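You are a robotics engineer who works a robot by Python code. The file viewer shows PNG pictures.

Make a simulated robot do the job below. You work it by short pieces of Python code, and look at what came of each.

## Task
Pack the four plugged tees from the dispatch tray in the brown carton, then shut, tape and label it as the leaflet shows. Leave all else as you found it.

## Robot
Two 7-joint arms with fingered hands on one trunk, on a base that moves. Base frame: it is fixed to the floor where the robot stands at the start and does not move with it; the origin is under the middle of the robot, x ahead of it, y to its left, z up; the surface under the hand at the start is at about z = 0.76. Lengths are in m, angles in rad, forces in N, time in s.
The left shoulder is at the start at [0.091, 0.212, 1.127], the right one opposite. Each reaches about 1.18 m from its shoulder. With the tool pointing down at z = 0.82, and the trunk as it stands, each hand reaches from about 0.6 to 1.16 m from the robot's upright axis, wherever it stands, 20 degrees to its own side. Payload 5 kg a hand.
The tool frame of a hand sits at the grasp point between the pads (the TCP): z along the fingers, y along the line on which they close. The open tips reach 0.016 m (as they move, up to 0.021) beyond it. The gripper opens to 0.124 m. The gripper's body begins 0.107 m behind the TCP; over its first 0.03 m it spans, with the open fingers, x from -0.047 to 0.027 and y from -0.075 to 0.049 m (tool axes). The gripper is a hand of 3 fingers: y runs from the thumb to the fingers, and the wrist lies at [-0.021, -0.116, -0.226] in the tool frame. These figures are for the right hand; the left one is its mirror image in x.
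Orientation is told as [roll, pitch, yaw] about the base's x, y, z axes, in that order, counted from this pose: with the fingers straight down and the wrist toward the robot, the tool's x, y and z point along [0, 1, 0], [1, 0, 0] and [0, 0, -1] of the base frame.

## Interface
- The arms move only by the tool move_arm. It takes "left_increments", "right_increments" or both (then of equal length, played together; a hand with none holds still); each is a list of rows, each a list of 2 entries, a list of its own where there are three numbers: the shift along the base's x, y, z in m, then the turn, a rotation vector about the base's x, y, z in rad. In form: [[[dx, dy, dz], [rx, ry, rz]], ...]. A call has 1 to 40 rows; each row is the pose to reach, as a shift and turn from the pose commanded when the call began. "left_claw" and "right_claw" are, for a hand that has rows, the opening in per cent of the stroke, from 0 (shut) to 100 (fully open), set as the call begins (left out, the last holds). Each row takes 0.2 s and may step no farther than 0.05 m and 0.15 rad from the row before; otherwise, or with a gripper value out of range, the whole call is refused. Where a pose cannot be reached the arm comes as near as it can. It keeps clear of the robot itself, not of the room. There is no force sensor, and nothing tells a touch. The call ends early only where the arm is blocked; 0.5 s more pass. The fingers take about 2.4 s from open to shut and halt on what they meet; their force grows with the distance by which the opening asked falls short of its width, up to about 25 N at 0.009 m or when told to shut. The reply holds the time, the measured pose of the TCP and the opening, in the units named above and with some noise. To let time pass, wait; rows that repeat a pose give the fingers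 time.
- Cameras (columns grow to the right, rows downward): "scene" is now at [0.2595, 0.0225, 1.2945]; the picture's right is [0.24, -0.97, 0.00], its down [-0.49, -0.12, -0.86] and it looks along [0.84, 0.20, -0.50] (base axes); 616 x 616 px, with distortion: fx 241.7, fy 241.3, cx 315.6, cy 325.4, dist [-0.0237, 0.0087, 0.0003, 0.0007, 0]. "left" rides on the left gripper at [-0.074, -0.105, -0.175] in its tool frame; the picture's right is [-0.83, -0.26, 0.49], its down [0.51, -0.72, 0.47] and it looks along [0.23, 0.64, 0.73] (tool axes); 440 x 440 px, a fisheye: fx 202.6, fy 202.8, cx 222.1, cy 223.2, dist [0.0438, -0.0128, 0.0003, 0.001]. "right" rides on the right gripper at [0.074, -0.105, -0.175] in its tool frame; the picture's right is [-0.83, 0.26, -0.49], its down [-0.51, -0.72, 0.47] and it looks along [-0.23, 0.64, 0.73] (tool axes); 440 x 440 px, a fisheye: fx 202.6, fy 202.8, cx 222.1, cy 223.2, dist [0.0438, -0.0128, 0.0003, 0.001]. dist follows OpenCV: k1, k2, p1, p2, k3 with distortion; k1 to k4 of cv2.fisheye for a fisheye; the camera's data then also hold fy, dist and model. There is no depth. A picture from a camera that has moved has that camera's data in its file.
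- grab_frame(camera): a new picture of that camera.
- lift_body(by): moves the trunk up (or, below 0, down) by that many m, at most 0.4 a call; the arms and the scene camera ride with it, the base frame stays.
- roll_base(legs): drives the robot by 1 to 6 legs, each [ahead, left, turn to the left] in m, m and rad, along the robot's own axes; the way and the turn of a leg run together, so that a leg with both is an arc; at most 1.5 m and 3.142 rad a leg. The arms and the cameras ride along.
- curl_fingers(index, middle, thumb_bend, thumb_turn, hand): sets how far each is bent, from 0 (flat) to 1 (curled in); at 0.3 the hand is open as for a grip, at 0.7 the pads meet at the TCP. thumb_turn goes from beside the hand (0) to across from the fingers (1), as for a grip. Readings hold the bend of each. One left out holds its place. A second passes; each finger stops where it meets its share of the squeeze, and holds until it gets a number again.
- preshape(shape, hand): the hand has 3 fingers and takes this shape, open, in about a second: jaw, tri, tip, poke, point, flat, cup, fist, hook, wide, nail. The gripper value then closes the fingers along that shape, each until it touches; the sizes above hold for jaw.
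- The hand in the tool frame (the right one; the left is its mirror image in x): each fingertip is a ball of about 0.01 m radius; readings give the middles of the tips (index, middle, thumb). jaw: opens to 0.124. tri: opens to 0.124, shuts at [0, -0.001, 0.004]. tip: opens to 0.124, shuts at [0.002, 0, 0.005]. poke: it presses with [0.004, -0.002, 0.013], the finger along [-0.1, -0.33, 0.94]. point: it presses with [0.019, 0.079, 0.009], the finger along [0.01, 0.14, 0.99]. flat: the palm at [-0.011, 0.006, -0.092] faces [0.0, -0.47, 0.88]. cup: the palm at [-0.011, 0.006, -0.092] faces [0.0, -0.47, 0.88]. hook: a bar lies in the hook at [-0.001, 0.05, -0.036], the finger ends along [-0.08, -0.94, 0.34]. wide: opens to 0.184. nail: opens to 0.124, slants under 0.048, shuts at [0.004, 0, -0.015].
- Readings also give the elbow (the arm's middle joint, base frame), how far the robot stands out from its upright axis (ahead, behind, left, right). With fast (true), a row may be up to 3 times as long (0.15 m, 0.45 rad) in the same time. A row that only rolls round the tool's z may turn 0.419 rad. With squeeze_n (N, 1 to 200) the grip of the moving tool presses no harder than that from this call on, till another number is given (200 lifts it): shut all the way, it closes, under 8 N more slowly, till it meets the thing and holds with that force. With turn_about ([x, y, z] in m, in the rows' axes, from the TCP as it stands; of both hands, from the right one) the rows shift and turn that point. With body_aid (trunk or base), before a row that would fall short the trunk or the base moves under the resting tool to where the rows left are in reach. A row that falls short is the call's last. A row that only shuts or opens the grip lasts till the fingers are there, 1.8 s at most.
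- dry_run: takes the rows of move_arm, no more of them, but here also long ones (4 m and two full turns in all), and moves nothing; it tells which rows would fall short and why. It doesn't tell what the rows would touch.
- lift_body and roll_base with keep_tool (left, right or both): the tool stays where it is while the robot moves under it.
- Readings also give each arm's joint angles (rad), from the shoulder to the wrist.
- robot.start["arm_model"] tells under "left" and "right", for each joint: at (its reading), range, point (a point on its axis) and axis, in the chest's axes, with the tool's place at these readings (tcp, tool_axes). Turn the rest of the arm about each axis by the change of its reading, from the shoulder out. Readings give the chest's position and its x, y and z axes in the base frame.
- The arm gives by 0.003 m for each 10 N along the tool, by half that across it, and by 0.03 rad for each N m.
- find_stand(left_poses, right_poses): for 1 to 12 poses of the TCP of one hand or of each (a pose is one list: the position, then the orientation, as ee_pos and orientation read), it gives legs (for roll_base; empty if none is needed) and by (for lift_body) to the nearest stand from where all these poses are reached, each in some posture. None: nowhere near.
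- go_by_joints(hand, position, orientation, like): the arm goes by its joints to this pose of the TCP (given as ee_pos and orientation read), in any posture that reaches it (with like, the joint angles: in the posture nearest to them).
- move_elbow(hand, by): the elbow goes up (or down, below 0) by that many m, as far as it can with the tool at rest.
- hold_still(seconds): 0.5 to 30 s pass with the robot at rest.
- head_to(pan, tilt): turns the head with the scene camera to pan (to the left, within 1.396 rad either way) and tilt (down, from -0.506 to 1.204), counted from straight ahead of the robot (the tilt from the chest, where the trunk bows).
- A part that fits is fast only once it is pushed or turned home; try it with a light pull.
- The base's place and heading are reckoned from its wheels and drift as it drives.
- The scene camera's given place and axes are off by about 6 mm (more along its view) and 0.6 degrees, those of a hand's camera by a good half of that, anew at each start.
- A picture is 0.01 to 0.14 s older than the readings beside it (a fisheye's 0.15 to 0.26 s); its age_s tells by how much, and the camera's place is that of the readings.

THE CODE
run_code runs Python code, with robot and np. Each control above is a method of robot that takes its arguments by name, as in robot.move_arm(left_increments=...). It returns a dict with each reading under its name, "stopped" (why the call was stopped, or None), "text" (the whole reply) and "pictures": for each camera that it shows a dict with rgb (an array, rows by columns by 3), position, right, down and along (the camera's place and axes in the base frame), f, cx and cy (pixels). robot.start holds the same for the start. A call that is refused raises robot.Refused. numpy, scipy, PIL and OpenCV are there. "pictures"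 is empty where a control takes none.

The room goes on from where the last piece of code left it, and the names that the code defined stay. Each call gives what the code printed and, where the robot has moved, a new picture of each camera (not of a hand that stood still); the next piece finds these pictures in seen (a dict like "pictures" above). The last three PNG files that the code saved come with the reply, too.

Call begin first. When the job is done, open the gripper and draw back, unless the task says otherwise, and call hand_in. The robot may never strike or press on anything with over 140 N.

Request:
begin()

```text
The code runs in /workdir/runs/start0.
time_s: 0.0
left_ee_pos: [0.7104, 0.4507, 0.9359]
left_orientation: [-0.001, 0.0, -0.001]
left_grip_width: 0.1236
left_shape: jaw
left_bend: [0.3, 0.3, 0.3, 0.97]
left_fingertips: [[-0.0088, 0.0706, 0.0041], [0.0163, 0.0711, 0.0049], [-0.0004, -0.072, 0.0024]]
left_joint angles: [1.114, 0.74, 0.096, 1.972, 0.771, -1.801, 0.206]
left_elbow: [0.294, 0.5364, 0.8415]
right_ee_pos: [0.6566, -0.2235, 0.9695]
right_orientation: [0.0, -0.001, -0.001]
right_grip_width: 0.1235
right_shape: jaw
right_bend: [0.3, 0.3, 0.3, 0.97]
right_fingertips: [[0.0088, 0.0707, 0.0037], [-0.0159, 0.0724, 0.0052], [0.0001, -0.0717, 0.002]]
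right_joint angles: [1.557, 0.934, -0.665, 2.267, -2.203, 1.759, -2.194]
right_elbow: [0.3581, -0.5835, 0.977]
trunk travel left (down, up): [-0.318, 0.245]
robot x, y, heading: [0.0029, -0.0043, 0.0]
stands out: [0.807, 0.291, 0.625, 0.676]
chest position: [0.0744, 0.0005, 1.1391]
chest axes: [[0.8279, 0.0, -0.5608], [0.0, 1.0, 0.0], [0.5608, 0.0, 0.8279]]
head pan, tilt: [0.237, 0.527]
at 0 s; pictures: scene, right, left
```

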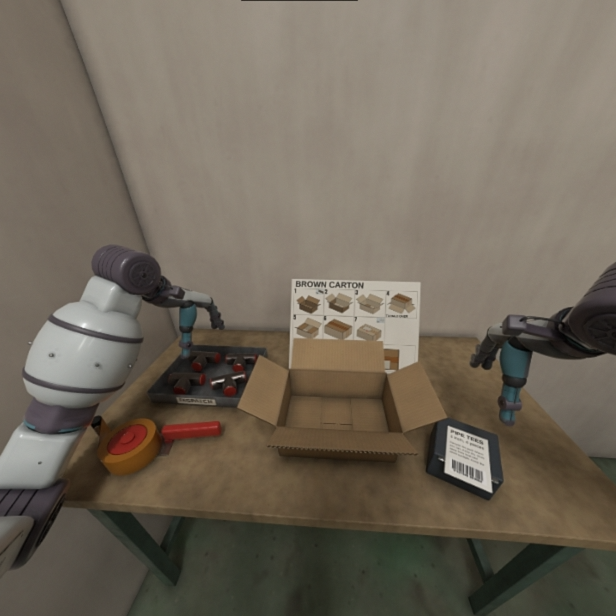

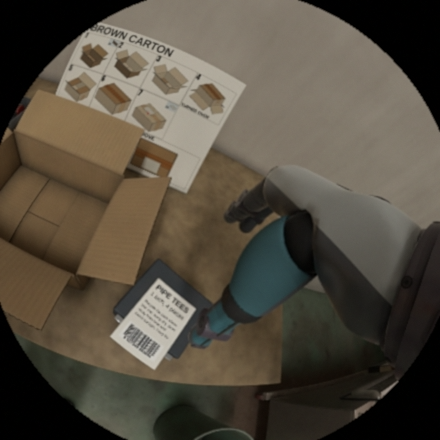

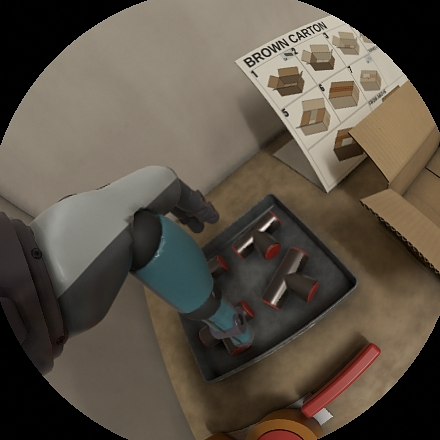

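```python
from PIL import Image
import cv2, time
print(robot.start.keys())
print(robot.start['arm_model'])
P=robot.start['pictures']
for k,v in P.items(): print(k,{a:b for a,b in v.items() if a!='rgb'})
def crop(p,box,s,name):
    im=Image.fromarray(p['rgb']).crop(box)
    im=im.resize((int(im.width*s),int(im.height*s)),Image.LANCZOS); im.save(name)
crop(P['scene'],(270,265,440,385),6,'a.png')
crop(P['scene'],(60,300,560,540),2.5,'b.png')
crop(P['right'],(40,10,260,220),4,'c.png')
```

```text
dict_keys(['stopped', 'text', 'time_s', 'left_ee_pos', 'left_orientation', 'left_grip_width', 'left_shape', 'left_bend', 'left_fingertips', 'left_joint angles', 'left_elbow', 'right_ee_pos', 'right_orientation', 'right_grip_width', 'right_shape', 'right_bend', 'right_fingertips', 'right_joint angles', 'right_elbow', 'trunk travel left (down, up)', 'robot x, y, heading', 'stands out', 'chest position', 'chest axes', 'head pan, tilt', 'pictures', 'arm_model'])
{'left': {'at': [1.11317, 0.74072, 0.09582, 1.9717, 0.77144, -1.80101, 0.2056], 'range': [[-1.15192, 2.96706], [-0.40143, 2.56563], [-2.56563, 2.56563], [0.03491, 2.51327], [-2.86234, 2.86234], [-2.00713, 2.00713], [-3.00197, 3.00197]], 'point': [[0.02, 0.1279, 0.0], [0.02, 0.2117, 0.0], [0.115, 0.3086, -0.0468], [0.3504, 0.5371, -0.1229], [0.3908, 0.5324, 0.0171], [0.4188, 0.4728, 0.3101], [0.4709, 0.4728, 0.2923]], 'axis': [[0.0, -1.0, 0.0], [0.4419, 0.0, 0.8971], [-0.662, -0.6749, 0.3261], [0.6449, -0.7346, -0.211], [-0.0933, 0.1984, -0.9757], [-0.0665, -0.979, -0.1927], [-0.946, 0.0004, 0.3243]], 'slides': [False, False, False, False, False, False, False], 'tcp': [0.6411, 0.4514, 0.1882], 'tool_axes': [[0.0003, 1.0, -0.0005], [0.8283, 0.0, 0.5603], [0.5603, -0.0005, -0.8283]]}, 'right': {'at': [1.55666, 0.9334, -0.66567, 2.26736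, -2.20313, 1.75982, -2.19423], 'range': [[-1.15192, 2.96706], [-0.40143, 2.56563], [-2.56563, 2.56563], [0.03491, 2.51327], [-2.86234, 2.86234], [-2.00713, 2.00713], [-3.00197, 3.00197]], 'point': [[0.02, -0.128, 0.0], [0.02, -0.2117, 0.0], [0.1054, -0.3271, -0.0012], [0.3229, -0.583, 0.024], [0.352, -0.484, 0.1269], [0.3543, -0.2445, 0.3081], [0.4063, -0.2445, 0.2903]], 'axis': [[0.0, -1.0, 0.0], [-0.0141, 0.0, -0.9999], [0.5951, -0.8036, -0.0084], [-0.6233, -0.4681, 0.6264], [0.0074, 0.7975, 0.6033], [-0.2624, 0.5837, -0.7684], [0.9463, 0.0, -0.3232]], 'slides': [False, False, False, False, False, False, False], 'tcp': [0.5767, -0.2232, 0.1865], 'tool_axes': [[0.0, 1.0, -0.0001], [0.8276, 0.0001, 0.5613], [0.5613, 0.0, -0.8276]]}}
scene {'position': array([0.2595, 0.0225, 1.2945]), 'right': array([ 0.2354, -0.9719,  0.    ]), 'down': array([-0.4889, -0.1184, -0.8643]), 'along': array([ 0.84  ,  0.2035, -0.503 ]), 'f': 241.7, 'cx': 315.6, 'cy': 325.4, 'fy': 241.3, 'dist': array([-0.0237,  0.0087,  0.0003,  0.0007,  0.    ]), 'model': 'radial', 'age_s': 0.047}
right {'position': array([ 0.5512, -0.1504,  1.1456]), 'right': array([ 0.2616, -0.8308,  0.4913]), 'down': array([-0.7217, -0.5064, -0.4718]), 'along': array([ 0.6408, -0.2312, -0.7321]), 'f': 202.6, 'cx': 222.1, 'cy': 223.2, 'fy': 202.8, 'dist': array([ 0.0438, -0.0128,  0.0003,  0.001 ]), 'model': 'fisheye', 'age_s': 0.216}
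left {'position': array([0.6054, 0.3796, 1.1108]), 'right': array([-0.2645, -0.8304, -0.4903]), 'down': array([-0.7207,  0.5081, -0.4717]), 'along': array([ 0.6409,  0.2286, -0.7328]), 'f': 202.6, 'cx': 222.1, 'cy': 223.2, 'fy': 202.8, 'dist': array([ 0.0438, -0.0128,  0.0003,  0.001 ]), 'model': 'fisheye', 'age_s': 0.236}
at 0 s; pictures: a.png, b.png, c.png
```

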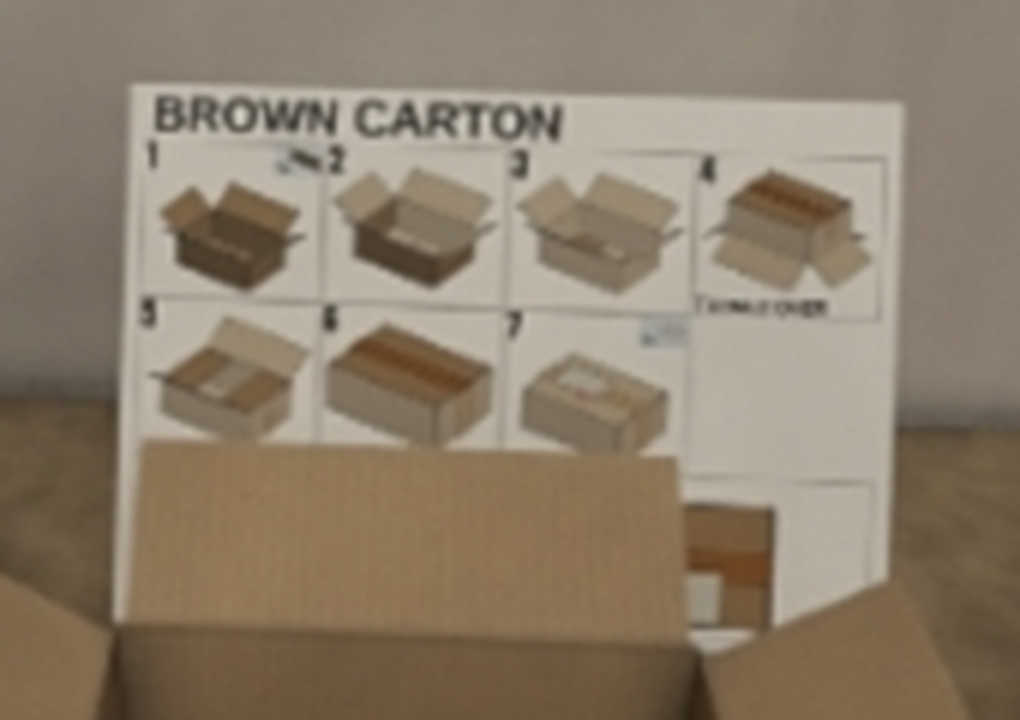

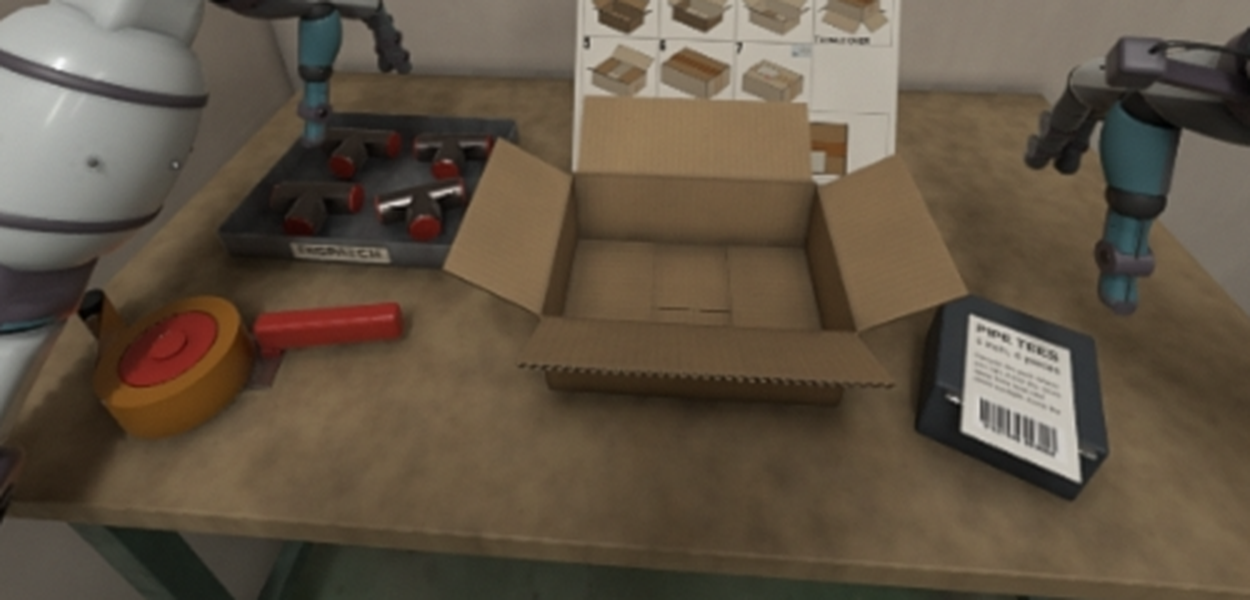

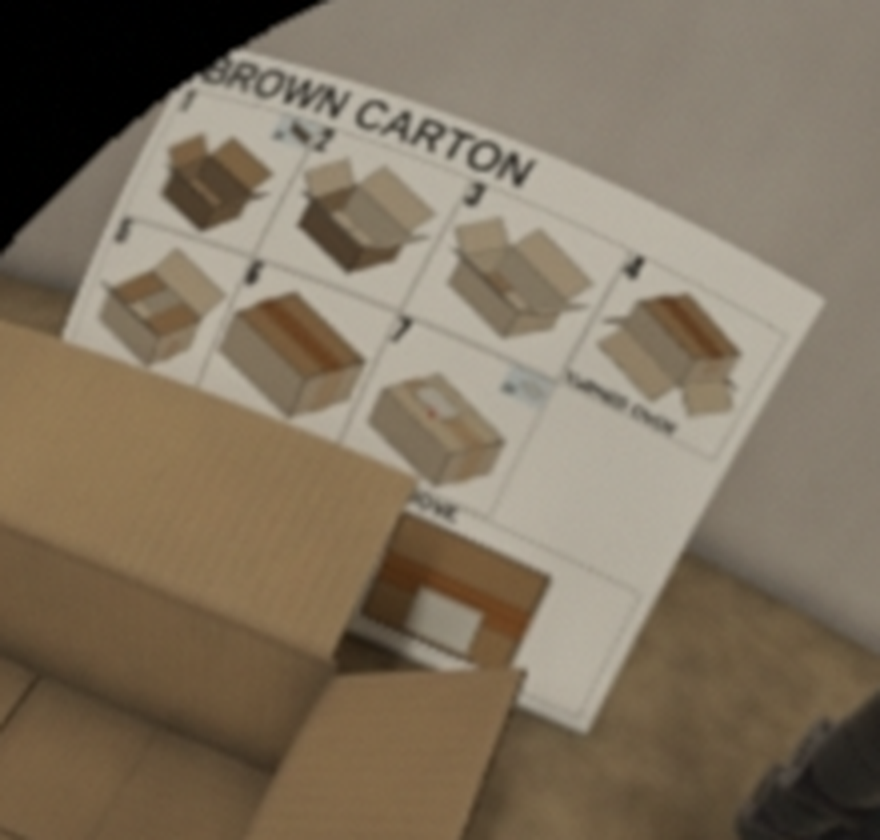

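```python
from scipy.spatial.transform import Rotation as Rot
np.set_printoptions(precision=4,suppress=True,linewidth=160)
def Kof(p): return np.array([[p['f'],0,p['cx']],[0,p.get('fy',p['f']),p['cy']],[0,0,1.]])
def Rc(p):
    M=np.array([p['right'],p['down'],p['along']]).T
    u,s,vt=np.linalg.svd(M); return u@vt
def ray(p,u,v):
    pt=np.array([[[u,v]]],float)
    if p['model']=='fisheye':
        x=(u-p['cx'])/p['f']; y=(v-p['cy'])/p['fy']; rd=np.hypot(x,y); k=p['dist']; th=rd
        for i in range(20):
            th=rd/(1+k[0]*th**2+k[1]*th**4+k[2]*th**6+k[3]*th**8)
        d=np.array([np.sin(th)*x/max(rd,1e-9),np.sin(th)*y/max(rd,1e-9),np.cos(th)])
    else:
        q=cv2.undistortPoints(pt,Kof(p),p['dist'])[0,0]; d=np.array([q[0],q[1],1.])
    d=Rc(p)@d; return d/np.linalg.norm(d)
def onz(p,u,v,z):
    d=ray(p,u,v); o=p['position']; return o+d*(z-o[2])/d[2]
def projd(p,D):
    c=np.asarray(D,float).reshape(-1,3)@Rc(p)
    if p['model']=='fisheye':
        r=np.hypot(c[:,0],c[:,1]); th=np.arctan2(r,c[:,2]); k=p['dist']
        rd=th*(1+k[0]*th**2+k[1]*th**4+k[2]*th**6+k[3]*th**8)
        return np.stack([p['cx']+p['f']*rd*c[:,0]/np.maximum(r,1e-9),p['cy']+p['fy']*rd*c[:,1]/np.maximum(r,1e-9)],1)
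    x=c[:,0]/c[:,2]; y=c[:,1]/c[:,2]; k1,k2,p1,p2,k3=p['dist']; r2=x*x+y*y; g=1+k1*r2+k2*r2*r2+k3*r2**3
    return np.stack([p['cx']+p['f']*(x*g+2*p1*x*y+p2*(r2+2*x*x)),p['cy']+p['fy']*(y*g+p1*(r2+2*y*y)+2*p2*x*y)],1)
def proj(p,X): return projd(p,np.asarray(X,float).reshape(-1,3)-p['position'])
def tri(*obs):
    A=np.zeros((3,3)); b=np.zeros(3); L=[]
    for p,u,v in obs:
        d=ray(p,u,v); M=np.eye(3)-np.outer(d,d); A+=M; b+=M@p['position']; L.append((M,p['position']))
    X=np.linalg.solve(A,b); return X,np.array([np.linalg.norm(M@(X-o)) for M,o in L])
S=P['scene'];Rr=P['right'];Ll=P['left']
print('leaflet TR',tri((S,420.5,282),(Rr,246,85)))
print('leaflet TL',tri((S,291.5,279),(Ll,235,60)))
print('far flap R',tri((S,383,341),(Rr,143,130)))
print('right flap far',tri((S,418,362),(Rr,171,178)))
print('right flap near',tri((S,446,418),(Rr,137,284)))
print('rim far right',tri((S,386,373),(Rr,123,177)))
print('rim near right',tri((S,403,433),(Rr,77,275)))
for n,uv in dict(tableNL=(70,503),tableNR=(615,540),tableFL=(180,330),tableFR=(478,338),boxNL=(280,456),boxNR=(396,461),trayNL=(152,402),roll=(130,460),block=(490,499),leafBL=(289,370)).items():
    print(n,onz(S,*uv,0.76))
```

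```text
leaflet TR (array([ 1.0389, -0.1278,  1.0327]), array([0.0004, 0.0004]))
leaflet TL (array([0.9867, 0.2808, 1.026 ]), array([0.0003, 0.0003]))
far flap R (array([ 0.8321, -0.0273,  0.927 ]), array([0.0012, 0.0012]))
right flap far (array([ 0.7882, -0.1172,  0.9058]), array([0.001, 0.001]))
right flap near (array([ 0.6142, -0.1506,  0.9104]), array([0.0041, 0.0041]))
rim far right (array([ 0.7653, -0.0431,  0.8724]), array([0.002, 0.002]))
rim near right (array([ 0.5935, -0.0769,  0.8697]), array([0.0036, 0.0036]))
tableNL [0.3669 0.5434 0.76  ]
tableNR [ 0.5512 -0.4432  0.76  ]
tableFL [0.9771 0.795  0.76  ]
tableFR [ 1.2085 -0.4266  0.76  ]
boxNL [0.5552 0.178  0.76  ]
boxNR [ 0.6053 -0.0794  0.76  ]
trayNL [0.6169 0.5919 0.76  ]
roll [0.4639 0.5046 0.76  ]
block [ 0.5687 -0.2573  0.76  ]
leafBL [0.8429 0.2553 0.76  ]
at 0 s; pictures: none, as the robot has not moved
```

```python
R0=np.array([[0,1,0],[1,0,0],[0,0,-1.]]).T
def o2R(o): return Rot.from_euler('xyz',o).as_matrix()@R0
def R2o(R): return Rot.from_matrix(R@R0.T).as_euler('xyz')
def RV(v): return Rot.from_rotvec(v).as_matrix()
def Rz(a): return RV([0,0,a])
st=dict(robot.start)
cmd={}
def upd(r):
    global st
    for k,v in r.items():
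        if k!='pictures': st[k]=v
    if r.get('stopped'): print('STOPPED:',r['stopped'])
    return r
def meas(h): return np.array(st[h+'_ee_pos'],float),o2R(st[h+'_orientation'])
def sync(h=None):
    for k in ([h] if h else ['left','right']): cmd[k]=meas(k)
sync()
def interp(p0,Ra,wps,step,rstep):
    out=[]
    for p1,Rb in wps:
        p1=np.array(p1,float); Rb=Ra if Rb is None else Rb
        rv=Rot.from_matrix(Rb@Ra.T).as_rotvec()
        n=max(1,int(np.ceil(max(np.linalg.norm(p1-p0)/step,np.linalg.norm(rv)/rstep)-1e-6)))
        for i in range(1,n+1): out.append((p0+(p1-p0)*i/n,RV(rv*i/n)@Ra))
        p0,Ra=p1,Rb
    return out
def torows(h,poses):
    p0,Ra=cmd[h]
    return [[(p-p0).tolist(),Rot.from_matrix(R@Ra.T).as_rotvec().tolist()] for p,R in poses]
def play(paths,claw={},**kw):
    n=max(len(v) for v in paths.values())
    paths={h:v+[v[-1]]*(n-len(v)) for h,v in paths.items()}
    for i in range(0,n,40):
        a={h+'_increments':torows(h,v[i:i+40]) for h,v in paths.items()}
        if i==0:
            for h,c in claw.items():
                if c is not None: a[h+'_claw']=c
        r=upd(robot.move_arm(**a,**kw))
        for h,v in paths.items(): cmd[h]=v[i:i+40][-1]
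        bad=False
        for h in paths:
            p,R=meas(h); e=p-cmd[h][0]; er=np.linalg.norm(Rot.from_matrix(R@cmd[h][1].T).as_rotvec())
            if r.get('stopped') or np.linalg.norm(e)>0.012 or er>0.08:
                print('OFF',h,e,round(er,3)); bad=True
        if bad:
            print(r['text'][:600])
            if r.get('stopped'):
                for h in paths: sync(h)
            break
    return r
def go(h,*wps,claw=None,step=0.03,rstep=0.11,hold=0,**kw):
    ps=interp(*cmd[h],wps,step,rstep); ps+= [ps[-1]]*hold
    return play({h:ps},{h:claw},**kw)
def dry(h,*wps):
    ps=interp(*cmd[h],wps,0.1,0.4)
    r=robot.dry_run(**{h+'_increments':torows(h,ps)}); print(r['text']); return r
def show(h):
    print(h,np.array(st[h+'_ee_pos']),np.array(st[h+'_orientation']),'w',st[h+'_grip_width'],'err',(meas(h)[0]-cmd[h][0]).round(4),'q',st[h+'_joint angles'],'elb',st[h+'_elbow'])
def snap(c,n=1):
    ims=[]
    for i in range(n):
        r=robot.grab_frame(camera=c); p=dict(r['pictures'][c]); ims.append(p['rgb'].astype(float))
    p['rgb']=np.mean(ims,0).round().astype(np.uint8); return p
def virt(p,target,fov,size=900,up=(0,0,1),name=None,gain=1.0):
    z=np.array(target,float)-p['position']; z/=np.linalg.norm(z); x=np.cross(z,up); x/=np.linalg.norm(x); y=np.cross(z,x)
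    f=size/2/np.tan(np.radians(fov)/2); u,v=np.meshgrid(np.arange(size),np.arange(size))
    D=((u-size/2)/f)[...,None]*x+((v-size/2)/f)[...,None]*y+z
    m=projd(p,D).reshape(size,size,2).astype(np.float32)
    im=cv2.remap(p['rgb'],m[...,0],m[...,1],cv2.INTER_CUBIC); im=np.clip(im*gain,0,255).astype(np.uint8)
    if name: Image.fromarray(im).save(name)
    return dict(rgb=im,position=p['position'],right=x,down=y,along=z,f=f,fy=f,cx=size/2,cy=size/2,dist=np.zeros(5),model='radial')
dry('right',([0.72,-0.15,1.12],o2R([0,0,0])),([0.85,-0.08,1.08],o2R([0,0,0.25])))
r=go('right',([0.68,-0.2,1.1],o2R([0,0,0])),([0.84,-0.08,1.07],o2R([0,0,0.25])),claw=10)
show('right'); print(r['text'])
p=snap('right',4); virt(p,[0.96,0.06,0.9],75,1000,name='a.png');
```

```text
every row is in reach
right fingertips at the last pose, as now bent (base frame): [[0.917, -0.053, 1.076], [0.924, -0.077, 1.075], [0.78, -0.098, 1.078]]
right [ 0.8412 -0.0793  1.0687] [0.    0.    0.251] w 0.0133 err [ 0.0012  0.0007 -0.0013] q [2.026, 0.579, -1.007, 1.679, -2.091, 1.578, -2.461] elb [0.5073, -0.4472, 1.0886]
time_s: 3.4
left_ee_pos: [0.7105, 0.4509, 0.9357]
left_orientation: [-0.001, 0.0, -0.001]
left_grip_width: 0.1236
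left_shape: jaw
left_bend: [0.3, 0.3, 0.3, 0.97]
left_fingertips: [[-0.0088, 0.0706, 0.0041], [0.0163, 0.0711, 0.0049], [-0.0004, -0.072, 0.0024]]
left_joint angles: [1.115, 0.742, 0.096, 1.972, 0.771, -1.801, 0.206]
left_elbow: [0.294, 0.5364, 0.8415]
right_ee_pos: [0.8412, -0.0793, 1.0687]
right_orientation: [0.0, 0.0, 0.251]
right_grip_width: 0.0133
right_shape: jaw
right_bend: [0.66, 0.66, 0.66, 1.0]
right_fingertips: [[0.0075, 0.0158, 0.0045], [-0.0146, 0.0165, 0.0044], [-0.0002, -0.0167, 0.0038]]
right_joint angles: [2.026, 0.579, -1.007, 1.679, -2.091, 1.578, -2.461]
right_elbow: [0.5073, -0.4472, 1.0886]
right joints allow a turn about the tool's z of: [2.618, -0.524]
trunk travel left (down, up): [-0.318, 0.245]
robot x, y, heading: [0.0029, -0.0043, 0.0]
stands out: [0.911, 0.291, 0.626, 0.543]
chest position: [0.075, -0.0004, 1.1377]
chest axes: [[0.8276, 0.0, -0.5614], [-0.0001, 1.0, -0.0002], [0.5614, 0.0002, 0.8276]]
head pan, tilt: [0.237, 0.527]
at 3 s; pictures: scene, right, a.png
```

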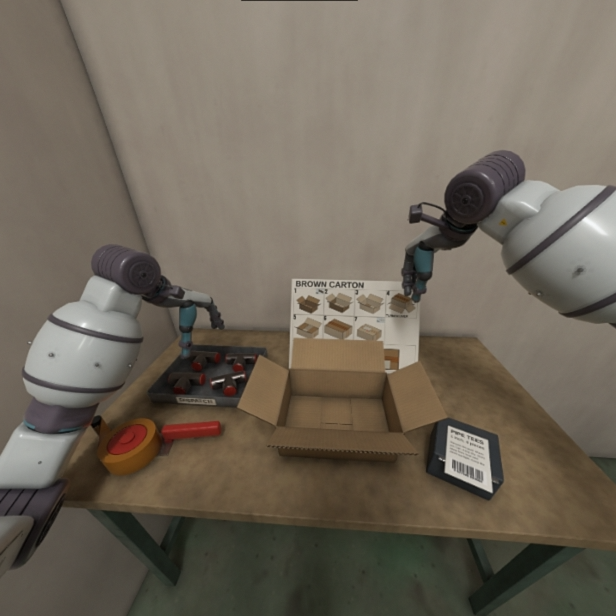

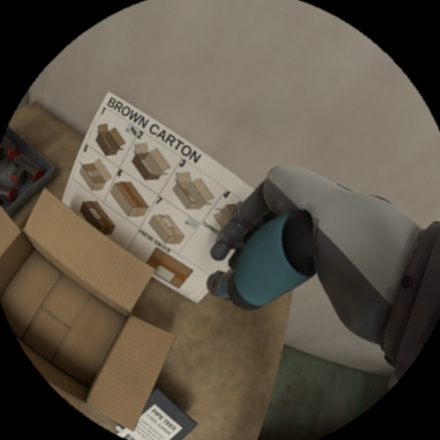

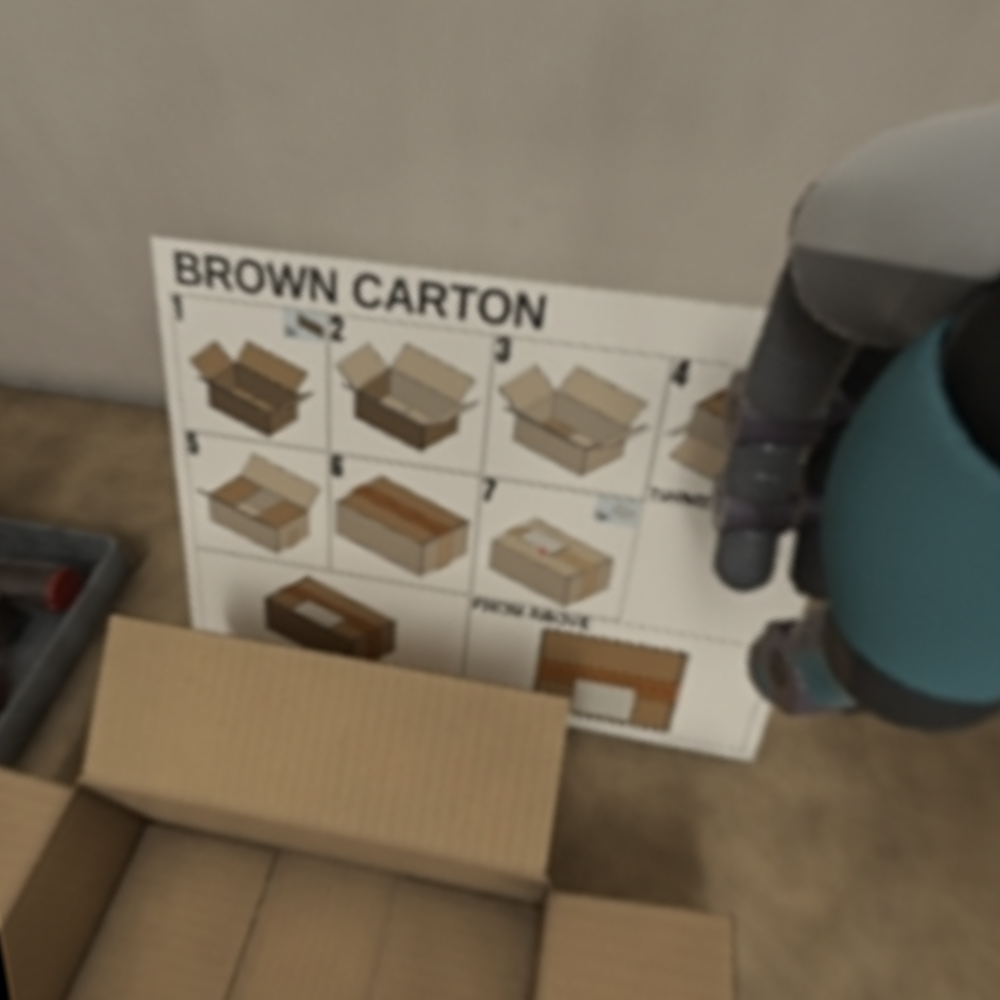

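```python
R2=seen['right']
print('BR',tri((Rr,186.5,193.5),(R2,198,302)))
print('TL',tri((S,291.5,279),(Ll,235,60),(R2,108,92)))
print('BL',tri((Ll,329,191),(S,289,370)))
go('right',([0.66,-0.28,1.05],o2R([0,0,0])))
dry('left',([0.72,0.42,1.1],o2R([0,0,0])),([0.86,0.30,1.02],o2R([0,0,0.0])))
r=go('left',([0.71,0.45,1.08],o2R([0,0,0])),([0.87,0.30,1.03],o2R([0,0,0.0])),claw=10)
show('left')
p=snap('left',4); virt(p,[0.94,0.1,0.9],75,1000,name='a.png');
```

```text
BR (array([ 0.9077, -0.1543,  0.7646]), array([0., 0.]))
TL (array([0.9749, 0.2815, 1.0295]), array([0.0047, 0.0025, 0.003 ]))
BL (array([0.8333, 0.2527, 0.7665]), array([0.0019, 0.0019]))
every row is in reach
left fingertips at the last pose, as now bent (base frame): [[0.932, 0.292, 1.015], [0.932, 0.317, 1.014], [0.789, 0.301, 1.017]]
left [0.8702 0.2997 1.03  ] [-0.001  0.002 -0.001] w 0.0101 err [ 0.0002 -0.0003  0.    ] q [1.709, 0.677, -0.555, 1.625, 0.803, -1.7, 0.464] elb [0.4474, 0.4996, 0.9893]
at 9 s; pictures: scene, right, left, a.png
```

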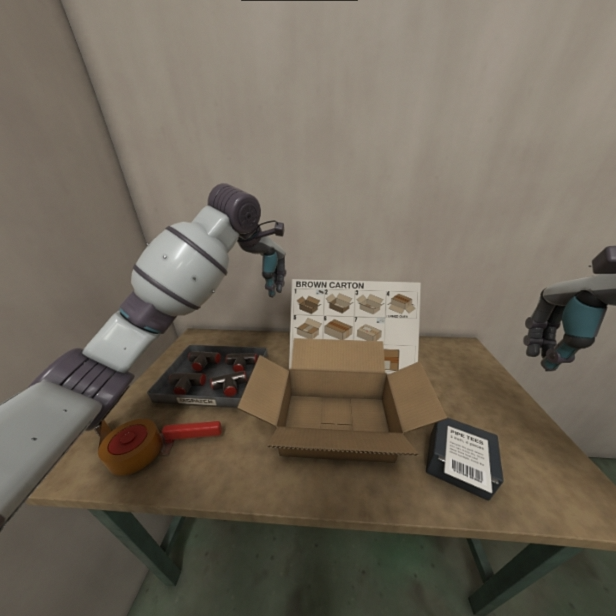

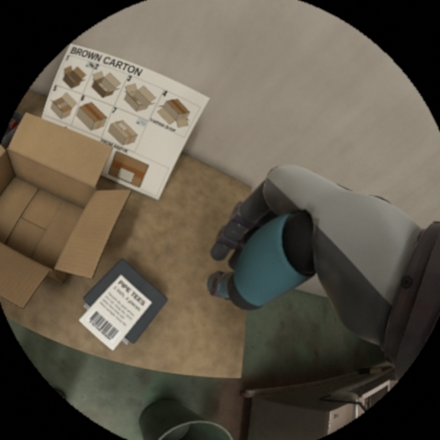

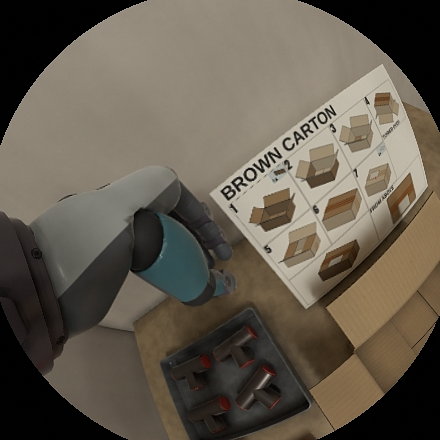

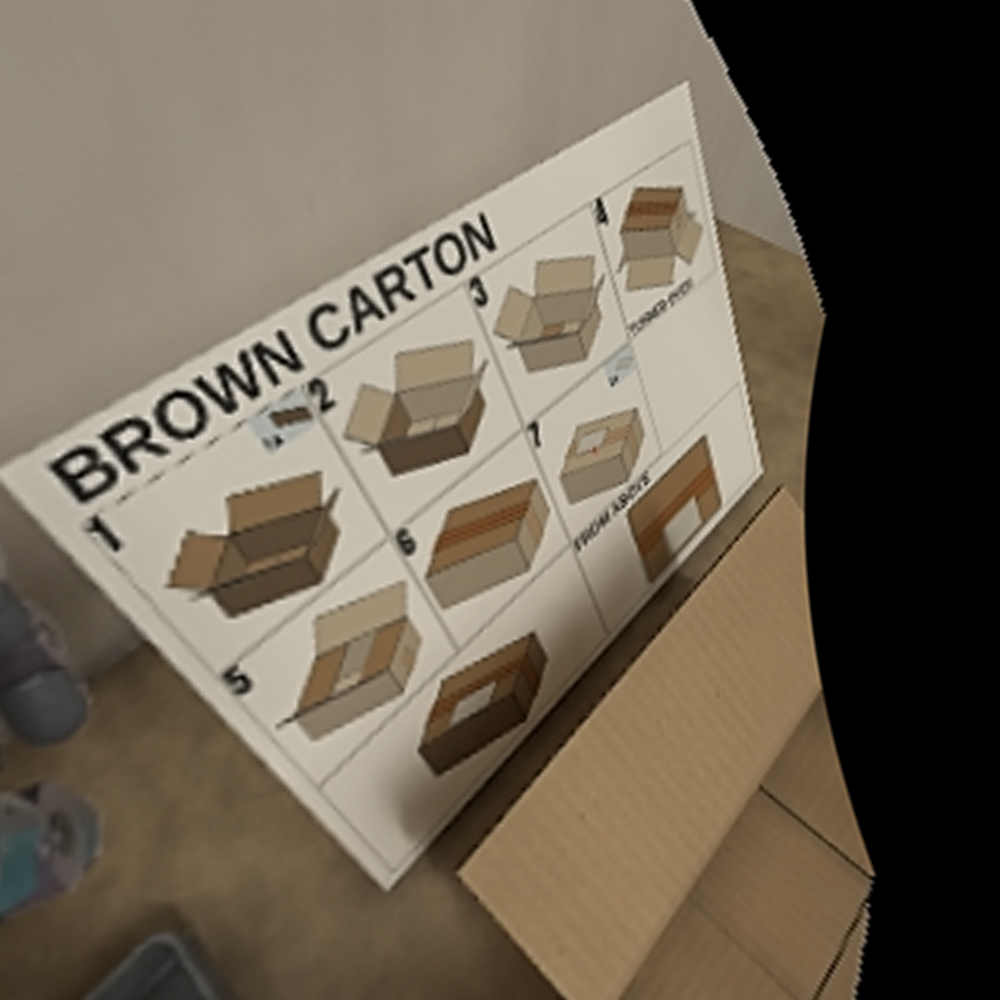

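```python
def planeimg(p,O,U,V,w,h,res=0.0004,name=None,gain=1.0):
    u,v=np.meshgrid(np.arange(int(w/res))*res,np.arange(int(h/res))*res)
    X=np.array(O)+u[...,None]*np.array(U)+v[...,None]*np.array(V)
    m=proj(p,X).reshape(u.shape+(2,)).astype(np.float32)
    im=cv2.remap(p['rgb'],m[...,0],m[...,1],cv2.INTER_CUBIC); im=np.clip(im*float(gain),0,255).astype(np.uint8)
    if name: Image.fromarray(im).save(name)
    return im
def unit(v): v=np.array(v,float); return v/np.linalg.norm(v)
TL=np.array([0.975,0.2815,1.03]);TR=np.array([1.045,-0.128,1.033]);BR=np.array([0.908,-0.154,0.765])
LU=unit(TR-TL); LV=BR-TR; LV=unit(LV-LU*(LV@LU))
Rl=o2R([-0.7,-0.25,0.17])
print(Rl)
dry('left',([0.86,0.22,1.05],Rl),([0.86,0.15,0.99],Rl),([0.88,0.0,0.99],Rl))
```

```text
[[ 0.0277  0.9549  0.2955]
 [ 0.7808  0.1639 -0.6029]
 [-0.6242  0.2474 -0.7411]]
every row is in reach
left fingertips at the last pose, as now bent (base frame): [[0.897, -0.006, 0.994], [0.898, 0.012, 0.98], [0.865, -0.005, 0.982]]
at 9 s; pictures: scene
```

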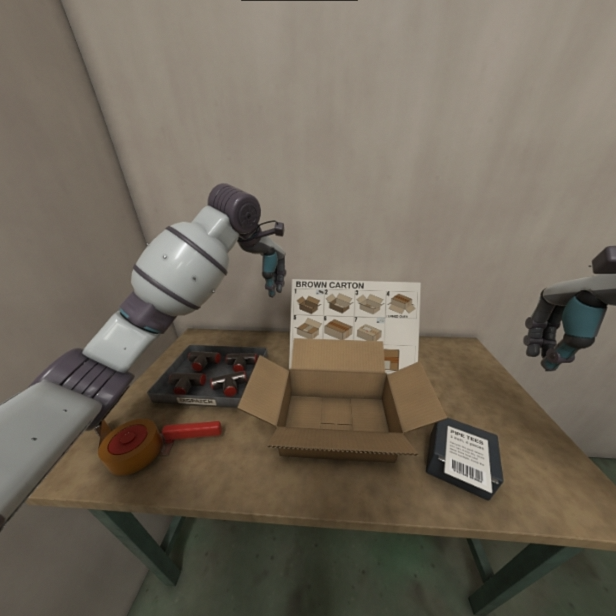

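```python
Rl=o2R([0.45,0.0,0.1])
dry('left',([0.87,0.26,1.02],Rl),([0.87,0.26,0.975],Rl),([0.89,0.12,0.975],Rl))
go('left',([0.87,0.28,1.02],Rl),([0.87,0.28,0.975],Rl)); show('left')
pA=snap('left',4); planeimg(pA,TL-0.01*LU-0.01*LV,LU,LV,0.44,0.32,0.00033,'a.png',1.2)
go('left',([0.89,0.12,0.975],Rl)); show('left')
pB=snap('left',4); planeimg(pB,TL-0.01*LU-0.01*LV,LU,LV,0.44,0.32,0.00033,'b.png',1.2);
```

```text
every row is in reach
left fingertips at the last pose, as now bent (base frame): [[0.907, 0.117, 0.966], [0.905, 0.138, 0.976], [0.873, 0.121, 0.97]]
left [0.8707 0.2819 0.9742] [0.449 0.003 0.105] w 0.0101 err [ 0.0007  0.0019 -0.0008] q [1.775, 0.62, -0.862, 1.656, 0.461, -1.845, 0.49] elb [0.4752, 0.4664, 0.9922]
left [0.8881 0.1216 0.9725] [0.449 0.005 0.106] w 0.0101 err [-0.0019  0.0016 -0.0025] q [1.843, 0.346, -0.948, 1.517, 0.368, -1.93, 0.588] elb [0.5352, 0.3453, 0.9976]
at 12 s; pictures: scene, left, a.png, b.png
```

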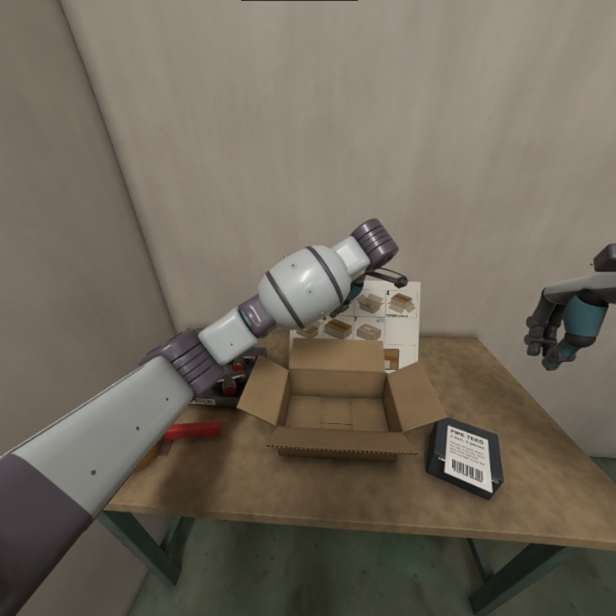

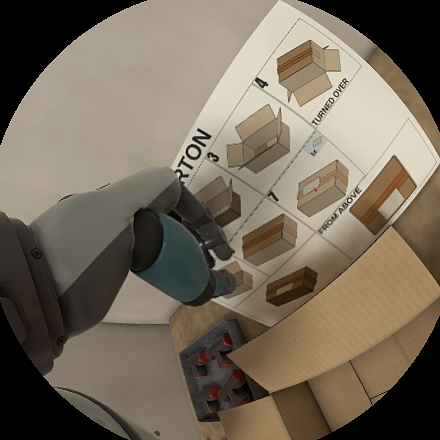

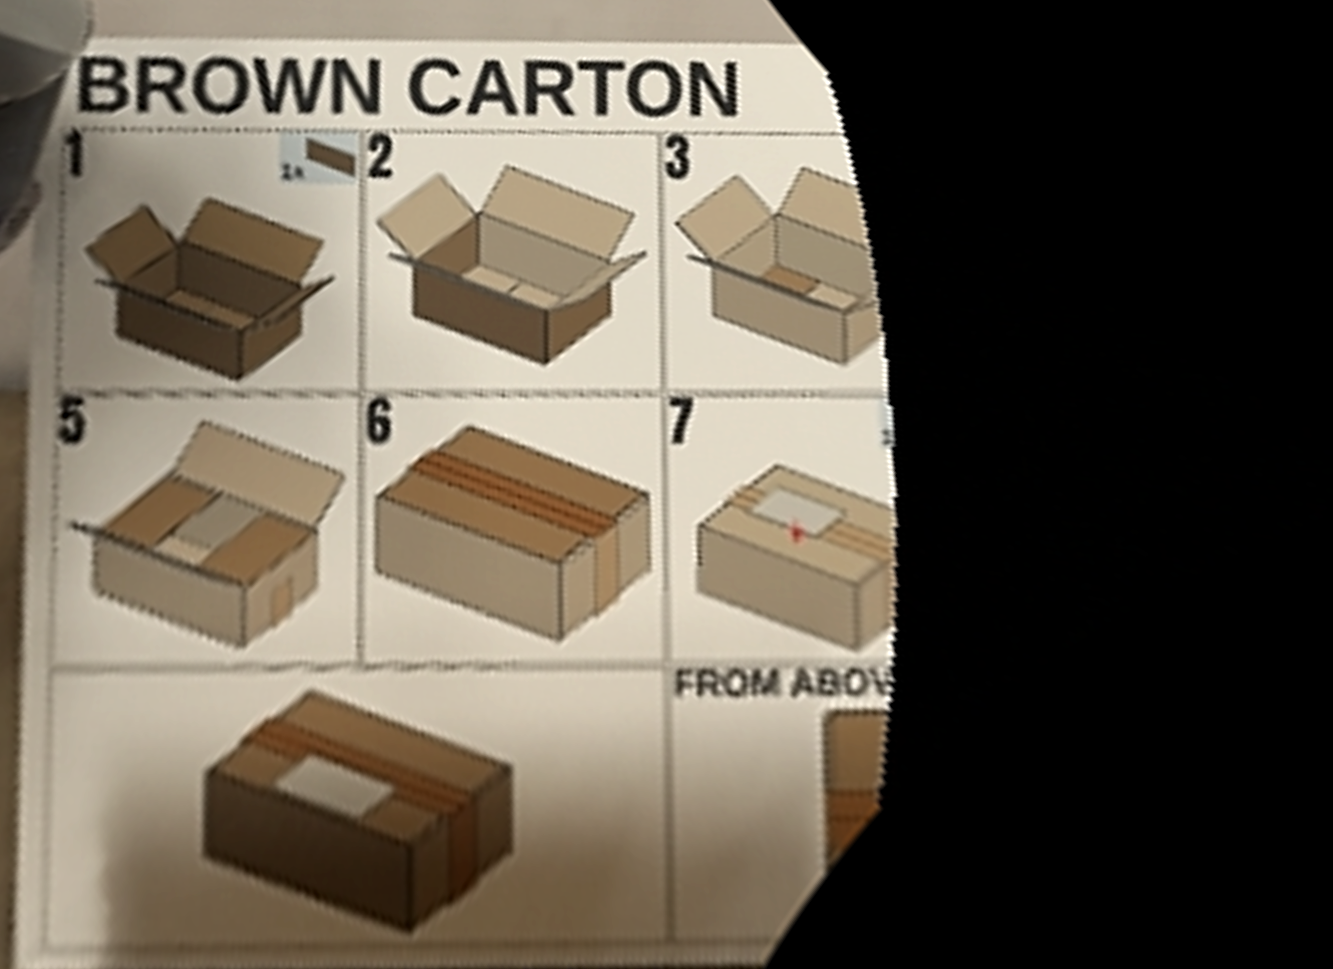

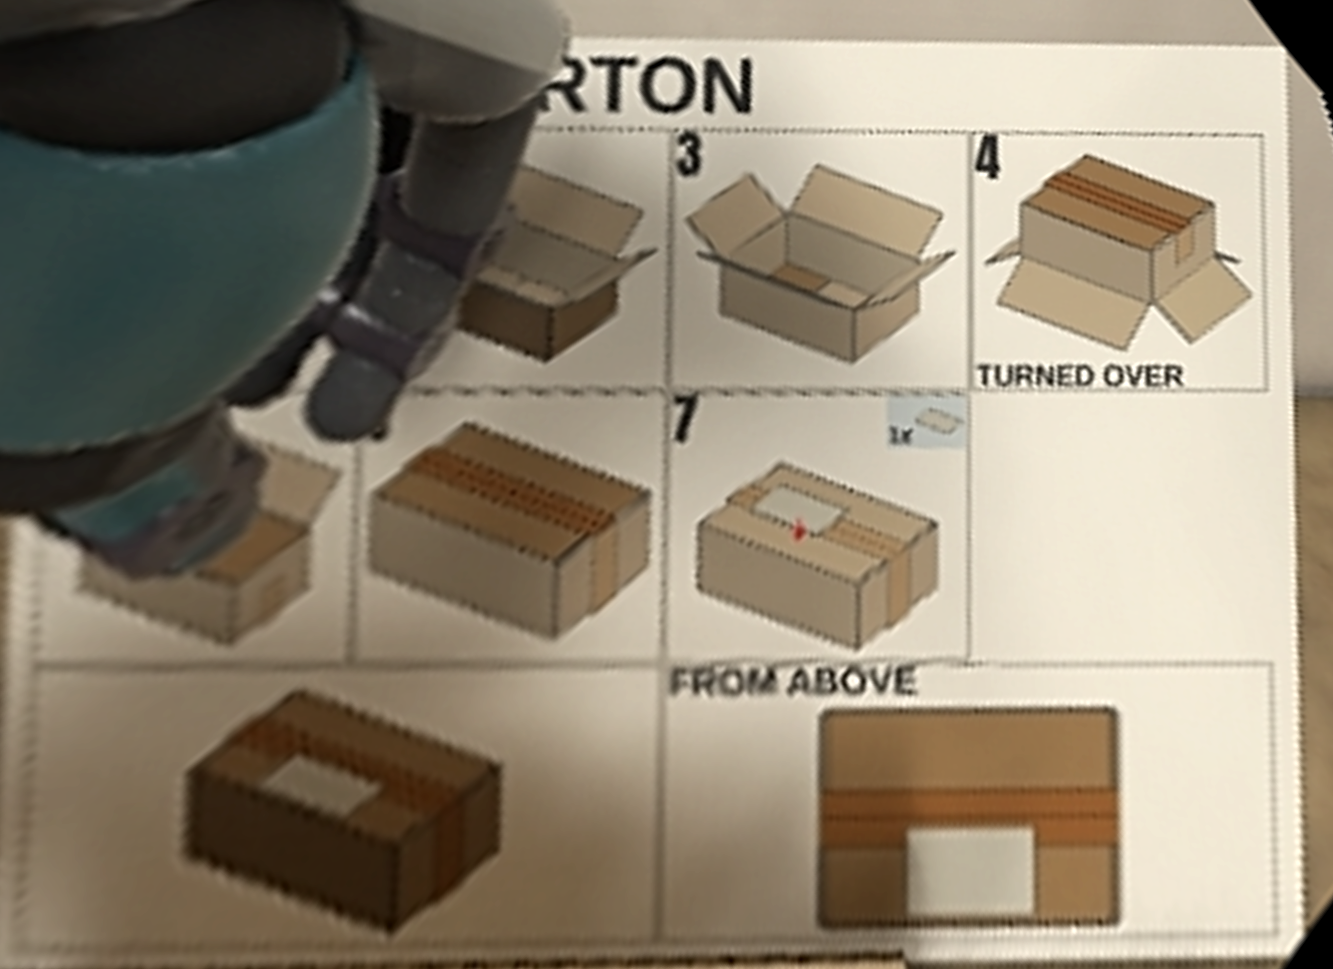

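```python
go('left',([0.85,0.2,1.05],Rl),([0.75,0.45,1.03],o2R([0,0,0])),([0.68,0.50,0.92],o2R([0,0,-0.5]))); show('left')
pC=snap('left',4); virt(pC,[0.66,0.2,0.82],60,800,name='a.png',gain=1.4)
dry('left',([0.56,0.62,0.95],o2R([0,0,0])),([0.52,0.62,0.9],o2R([0,0.3,0])))
```

```text
STOPPED: stopped in row 15 (left hand): the arm was blocked; the commanded pose is now the measured one
OFF left [ 0.0652 -0.0468  0.1002] 0.458
time_s: 15.8
left_ee_pos: [0.7452, 0.4532, 1.0202]
left_orientation: [0.002, 0.0, -0.042]
left_grip_width: 0.0101
left_shape: jaw
left_bend: [0.66, 0.66, 0.67, 1.0]
left_fingertips: [[-0.0076, 0.0156, 0.0052], [0.0144, 0.0161, 0.0049], [0.0002, -0.0174, 0.0041]]
left_joint angles: [1.473, 1.098, -0.389, 1.848, 1.117, -1.569, 0.387]
left_elbow: [0.2895, 0.6321, 1.0064]
right_ee_pos: [0.662, -0.2791, 1.0494]
right_orientation: [-0.003, 0.002, 0.004]
right_grip_width: 0.0133
right_shape: jaw
right_bend: [0.66, 0.66, 0.66, 1.0]
right_fingertips: [[0.0075, 0.0158, 0.0045], [-0.0146, 0.0165, 0.0044]
left [0.7452 0.4532 1.0202] [ 0.002  0.    -0.042] w 0.0101 err [0. 0. 0.] q [1.473, 1.098, -0.389, 1.848, 1.117, -1.569, 0.387] elb [0.2895, 0.6321, 1.0064]
every row is in reach
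left fingertips at the last pose, as now bent (base frame): [[0.533, 0.612, 0.891], [0.533, 0.635, 0.891], [0.502, 0.62, 0.902]]
at 16 s; pictures: scene, left, a.png
```

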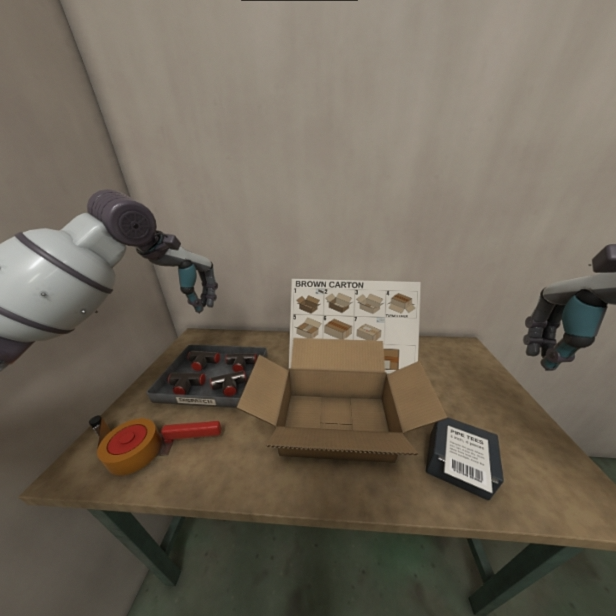

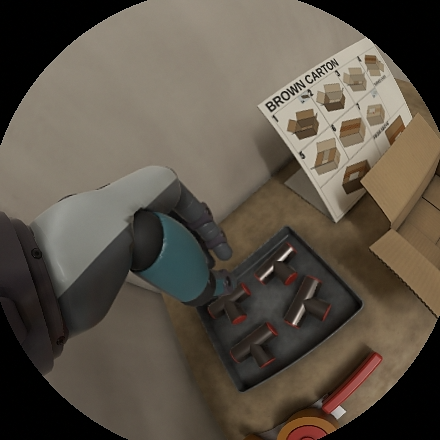

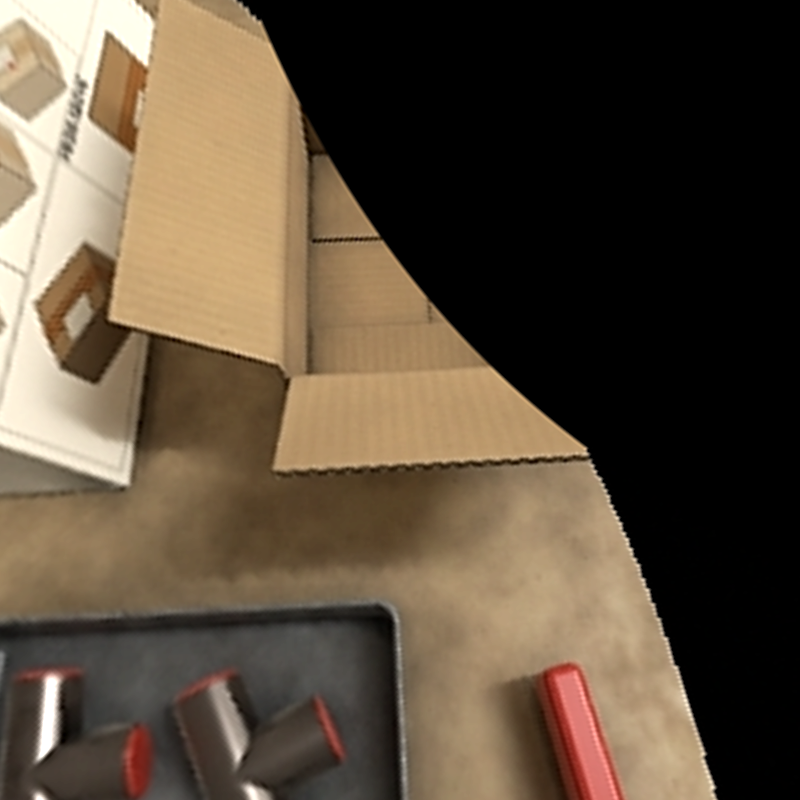

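```python
r=upd(robot.head_to(pan=1.2,tilt=0.75)); H1=snap('scene',2); Image.fromarray(H1['rgb']).resize((924,924),Image.LANCZOS).save('a.png')
r=upd(robot.head_to(pan=-1.0,tilt=0.8)); H2=snap('scene',2); Image.fromarray(H2['rgb']).resize((924,924),Image.LANCZOS).save('b.png')
r=upd(robot.head_to(pan=0.4,tilt=1.1)); H3=snap('scene',2); Image.fromarray(H3['rgb']).resize((924,924),Image.LANCZOS).save('c.png')
print(r['text'])
```

```text
time_s: 21.9
left_ee_pos: [0.7451, 0.4532, 1.0204]
left_orientation: [0.002, 0.0, -0.042]
left_grip_width: 0.0101
left_shape: jaw
left_bend: [0.66, 0.66, 0.67, 1.0]
left_fingertips: [[-0.0076, 0.0156, 0.0052], [0.0144, 0.0161, 0.0049], [0.0002, -0.0174, 0.0041]]
left_joint angles: [1.475, 1.098, -0.389, 1.848, 1.117, -1.569, 0.387]
left_elbow: [0.2895, 0.6303, 1.0056]
right_ee_pos: [0.6612, -0.2795, 1.0502]
right_orientation: [-0.004, 0.002, 0.002]
right_grip_width: 0.0133
right_shape: jaw
right_bend: [0.66, 0.66, 0.66, 1.0]
right_fingertips: [[0.0075, 0.0158, 0.0045], [-0.0146, 0.0165, 0.0044], [-0.0002, -0.0167, 0.0038]]
right_joint angles: [1.876, 1.119, -0.855, 2.19, -1.958, 1.648, -2.231]
right_elbow: [0.3234, -0.6287, 1.0834]
trunk travel left (down, up): [-0.318, 0.246]
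robot x, y, heading: [0.0029, -0.0043, 0.0]
stands out: [0.811, 0.291, 0.724, 0.723]
chest position: [0.0753, -0.0003, 1.1372]
chest axes: [[0.8277, 0.0002, -0.5611], [0.0, 1.0, 0.0004], [0.5611, -0.0004, 0.8277]]
head pan, tilt: [0.401, 1.101]
at 22 s; pictures: scene, a.png, b.png, c.png
```

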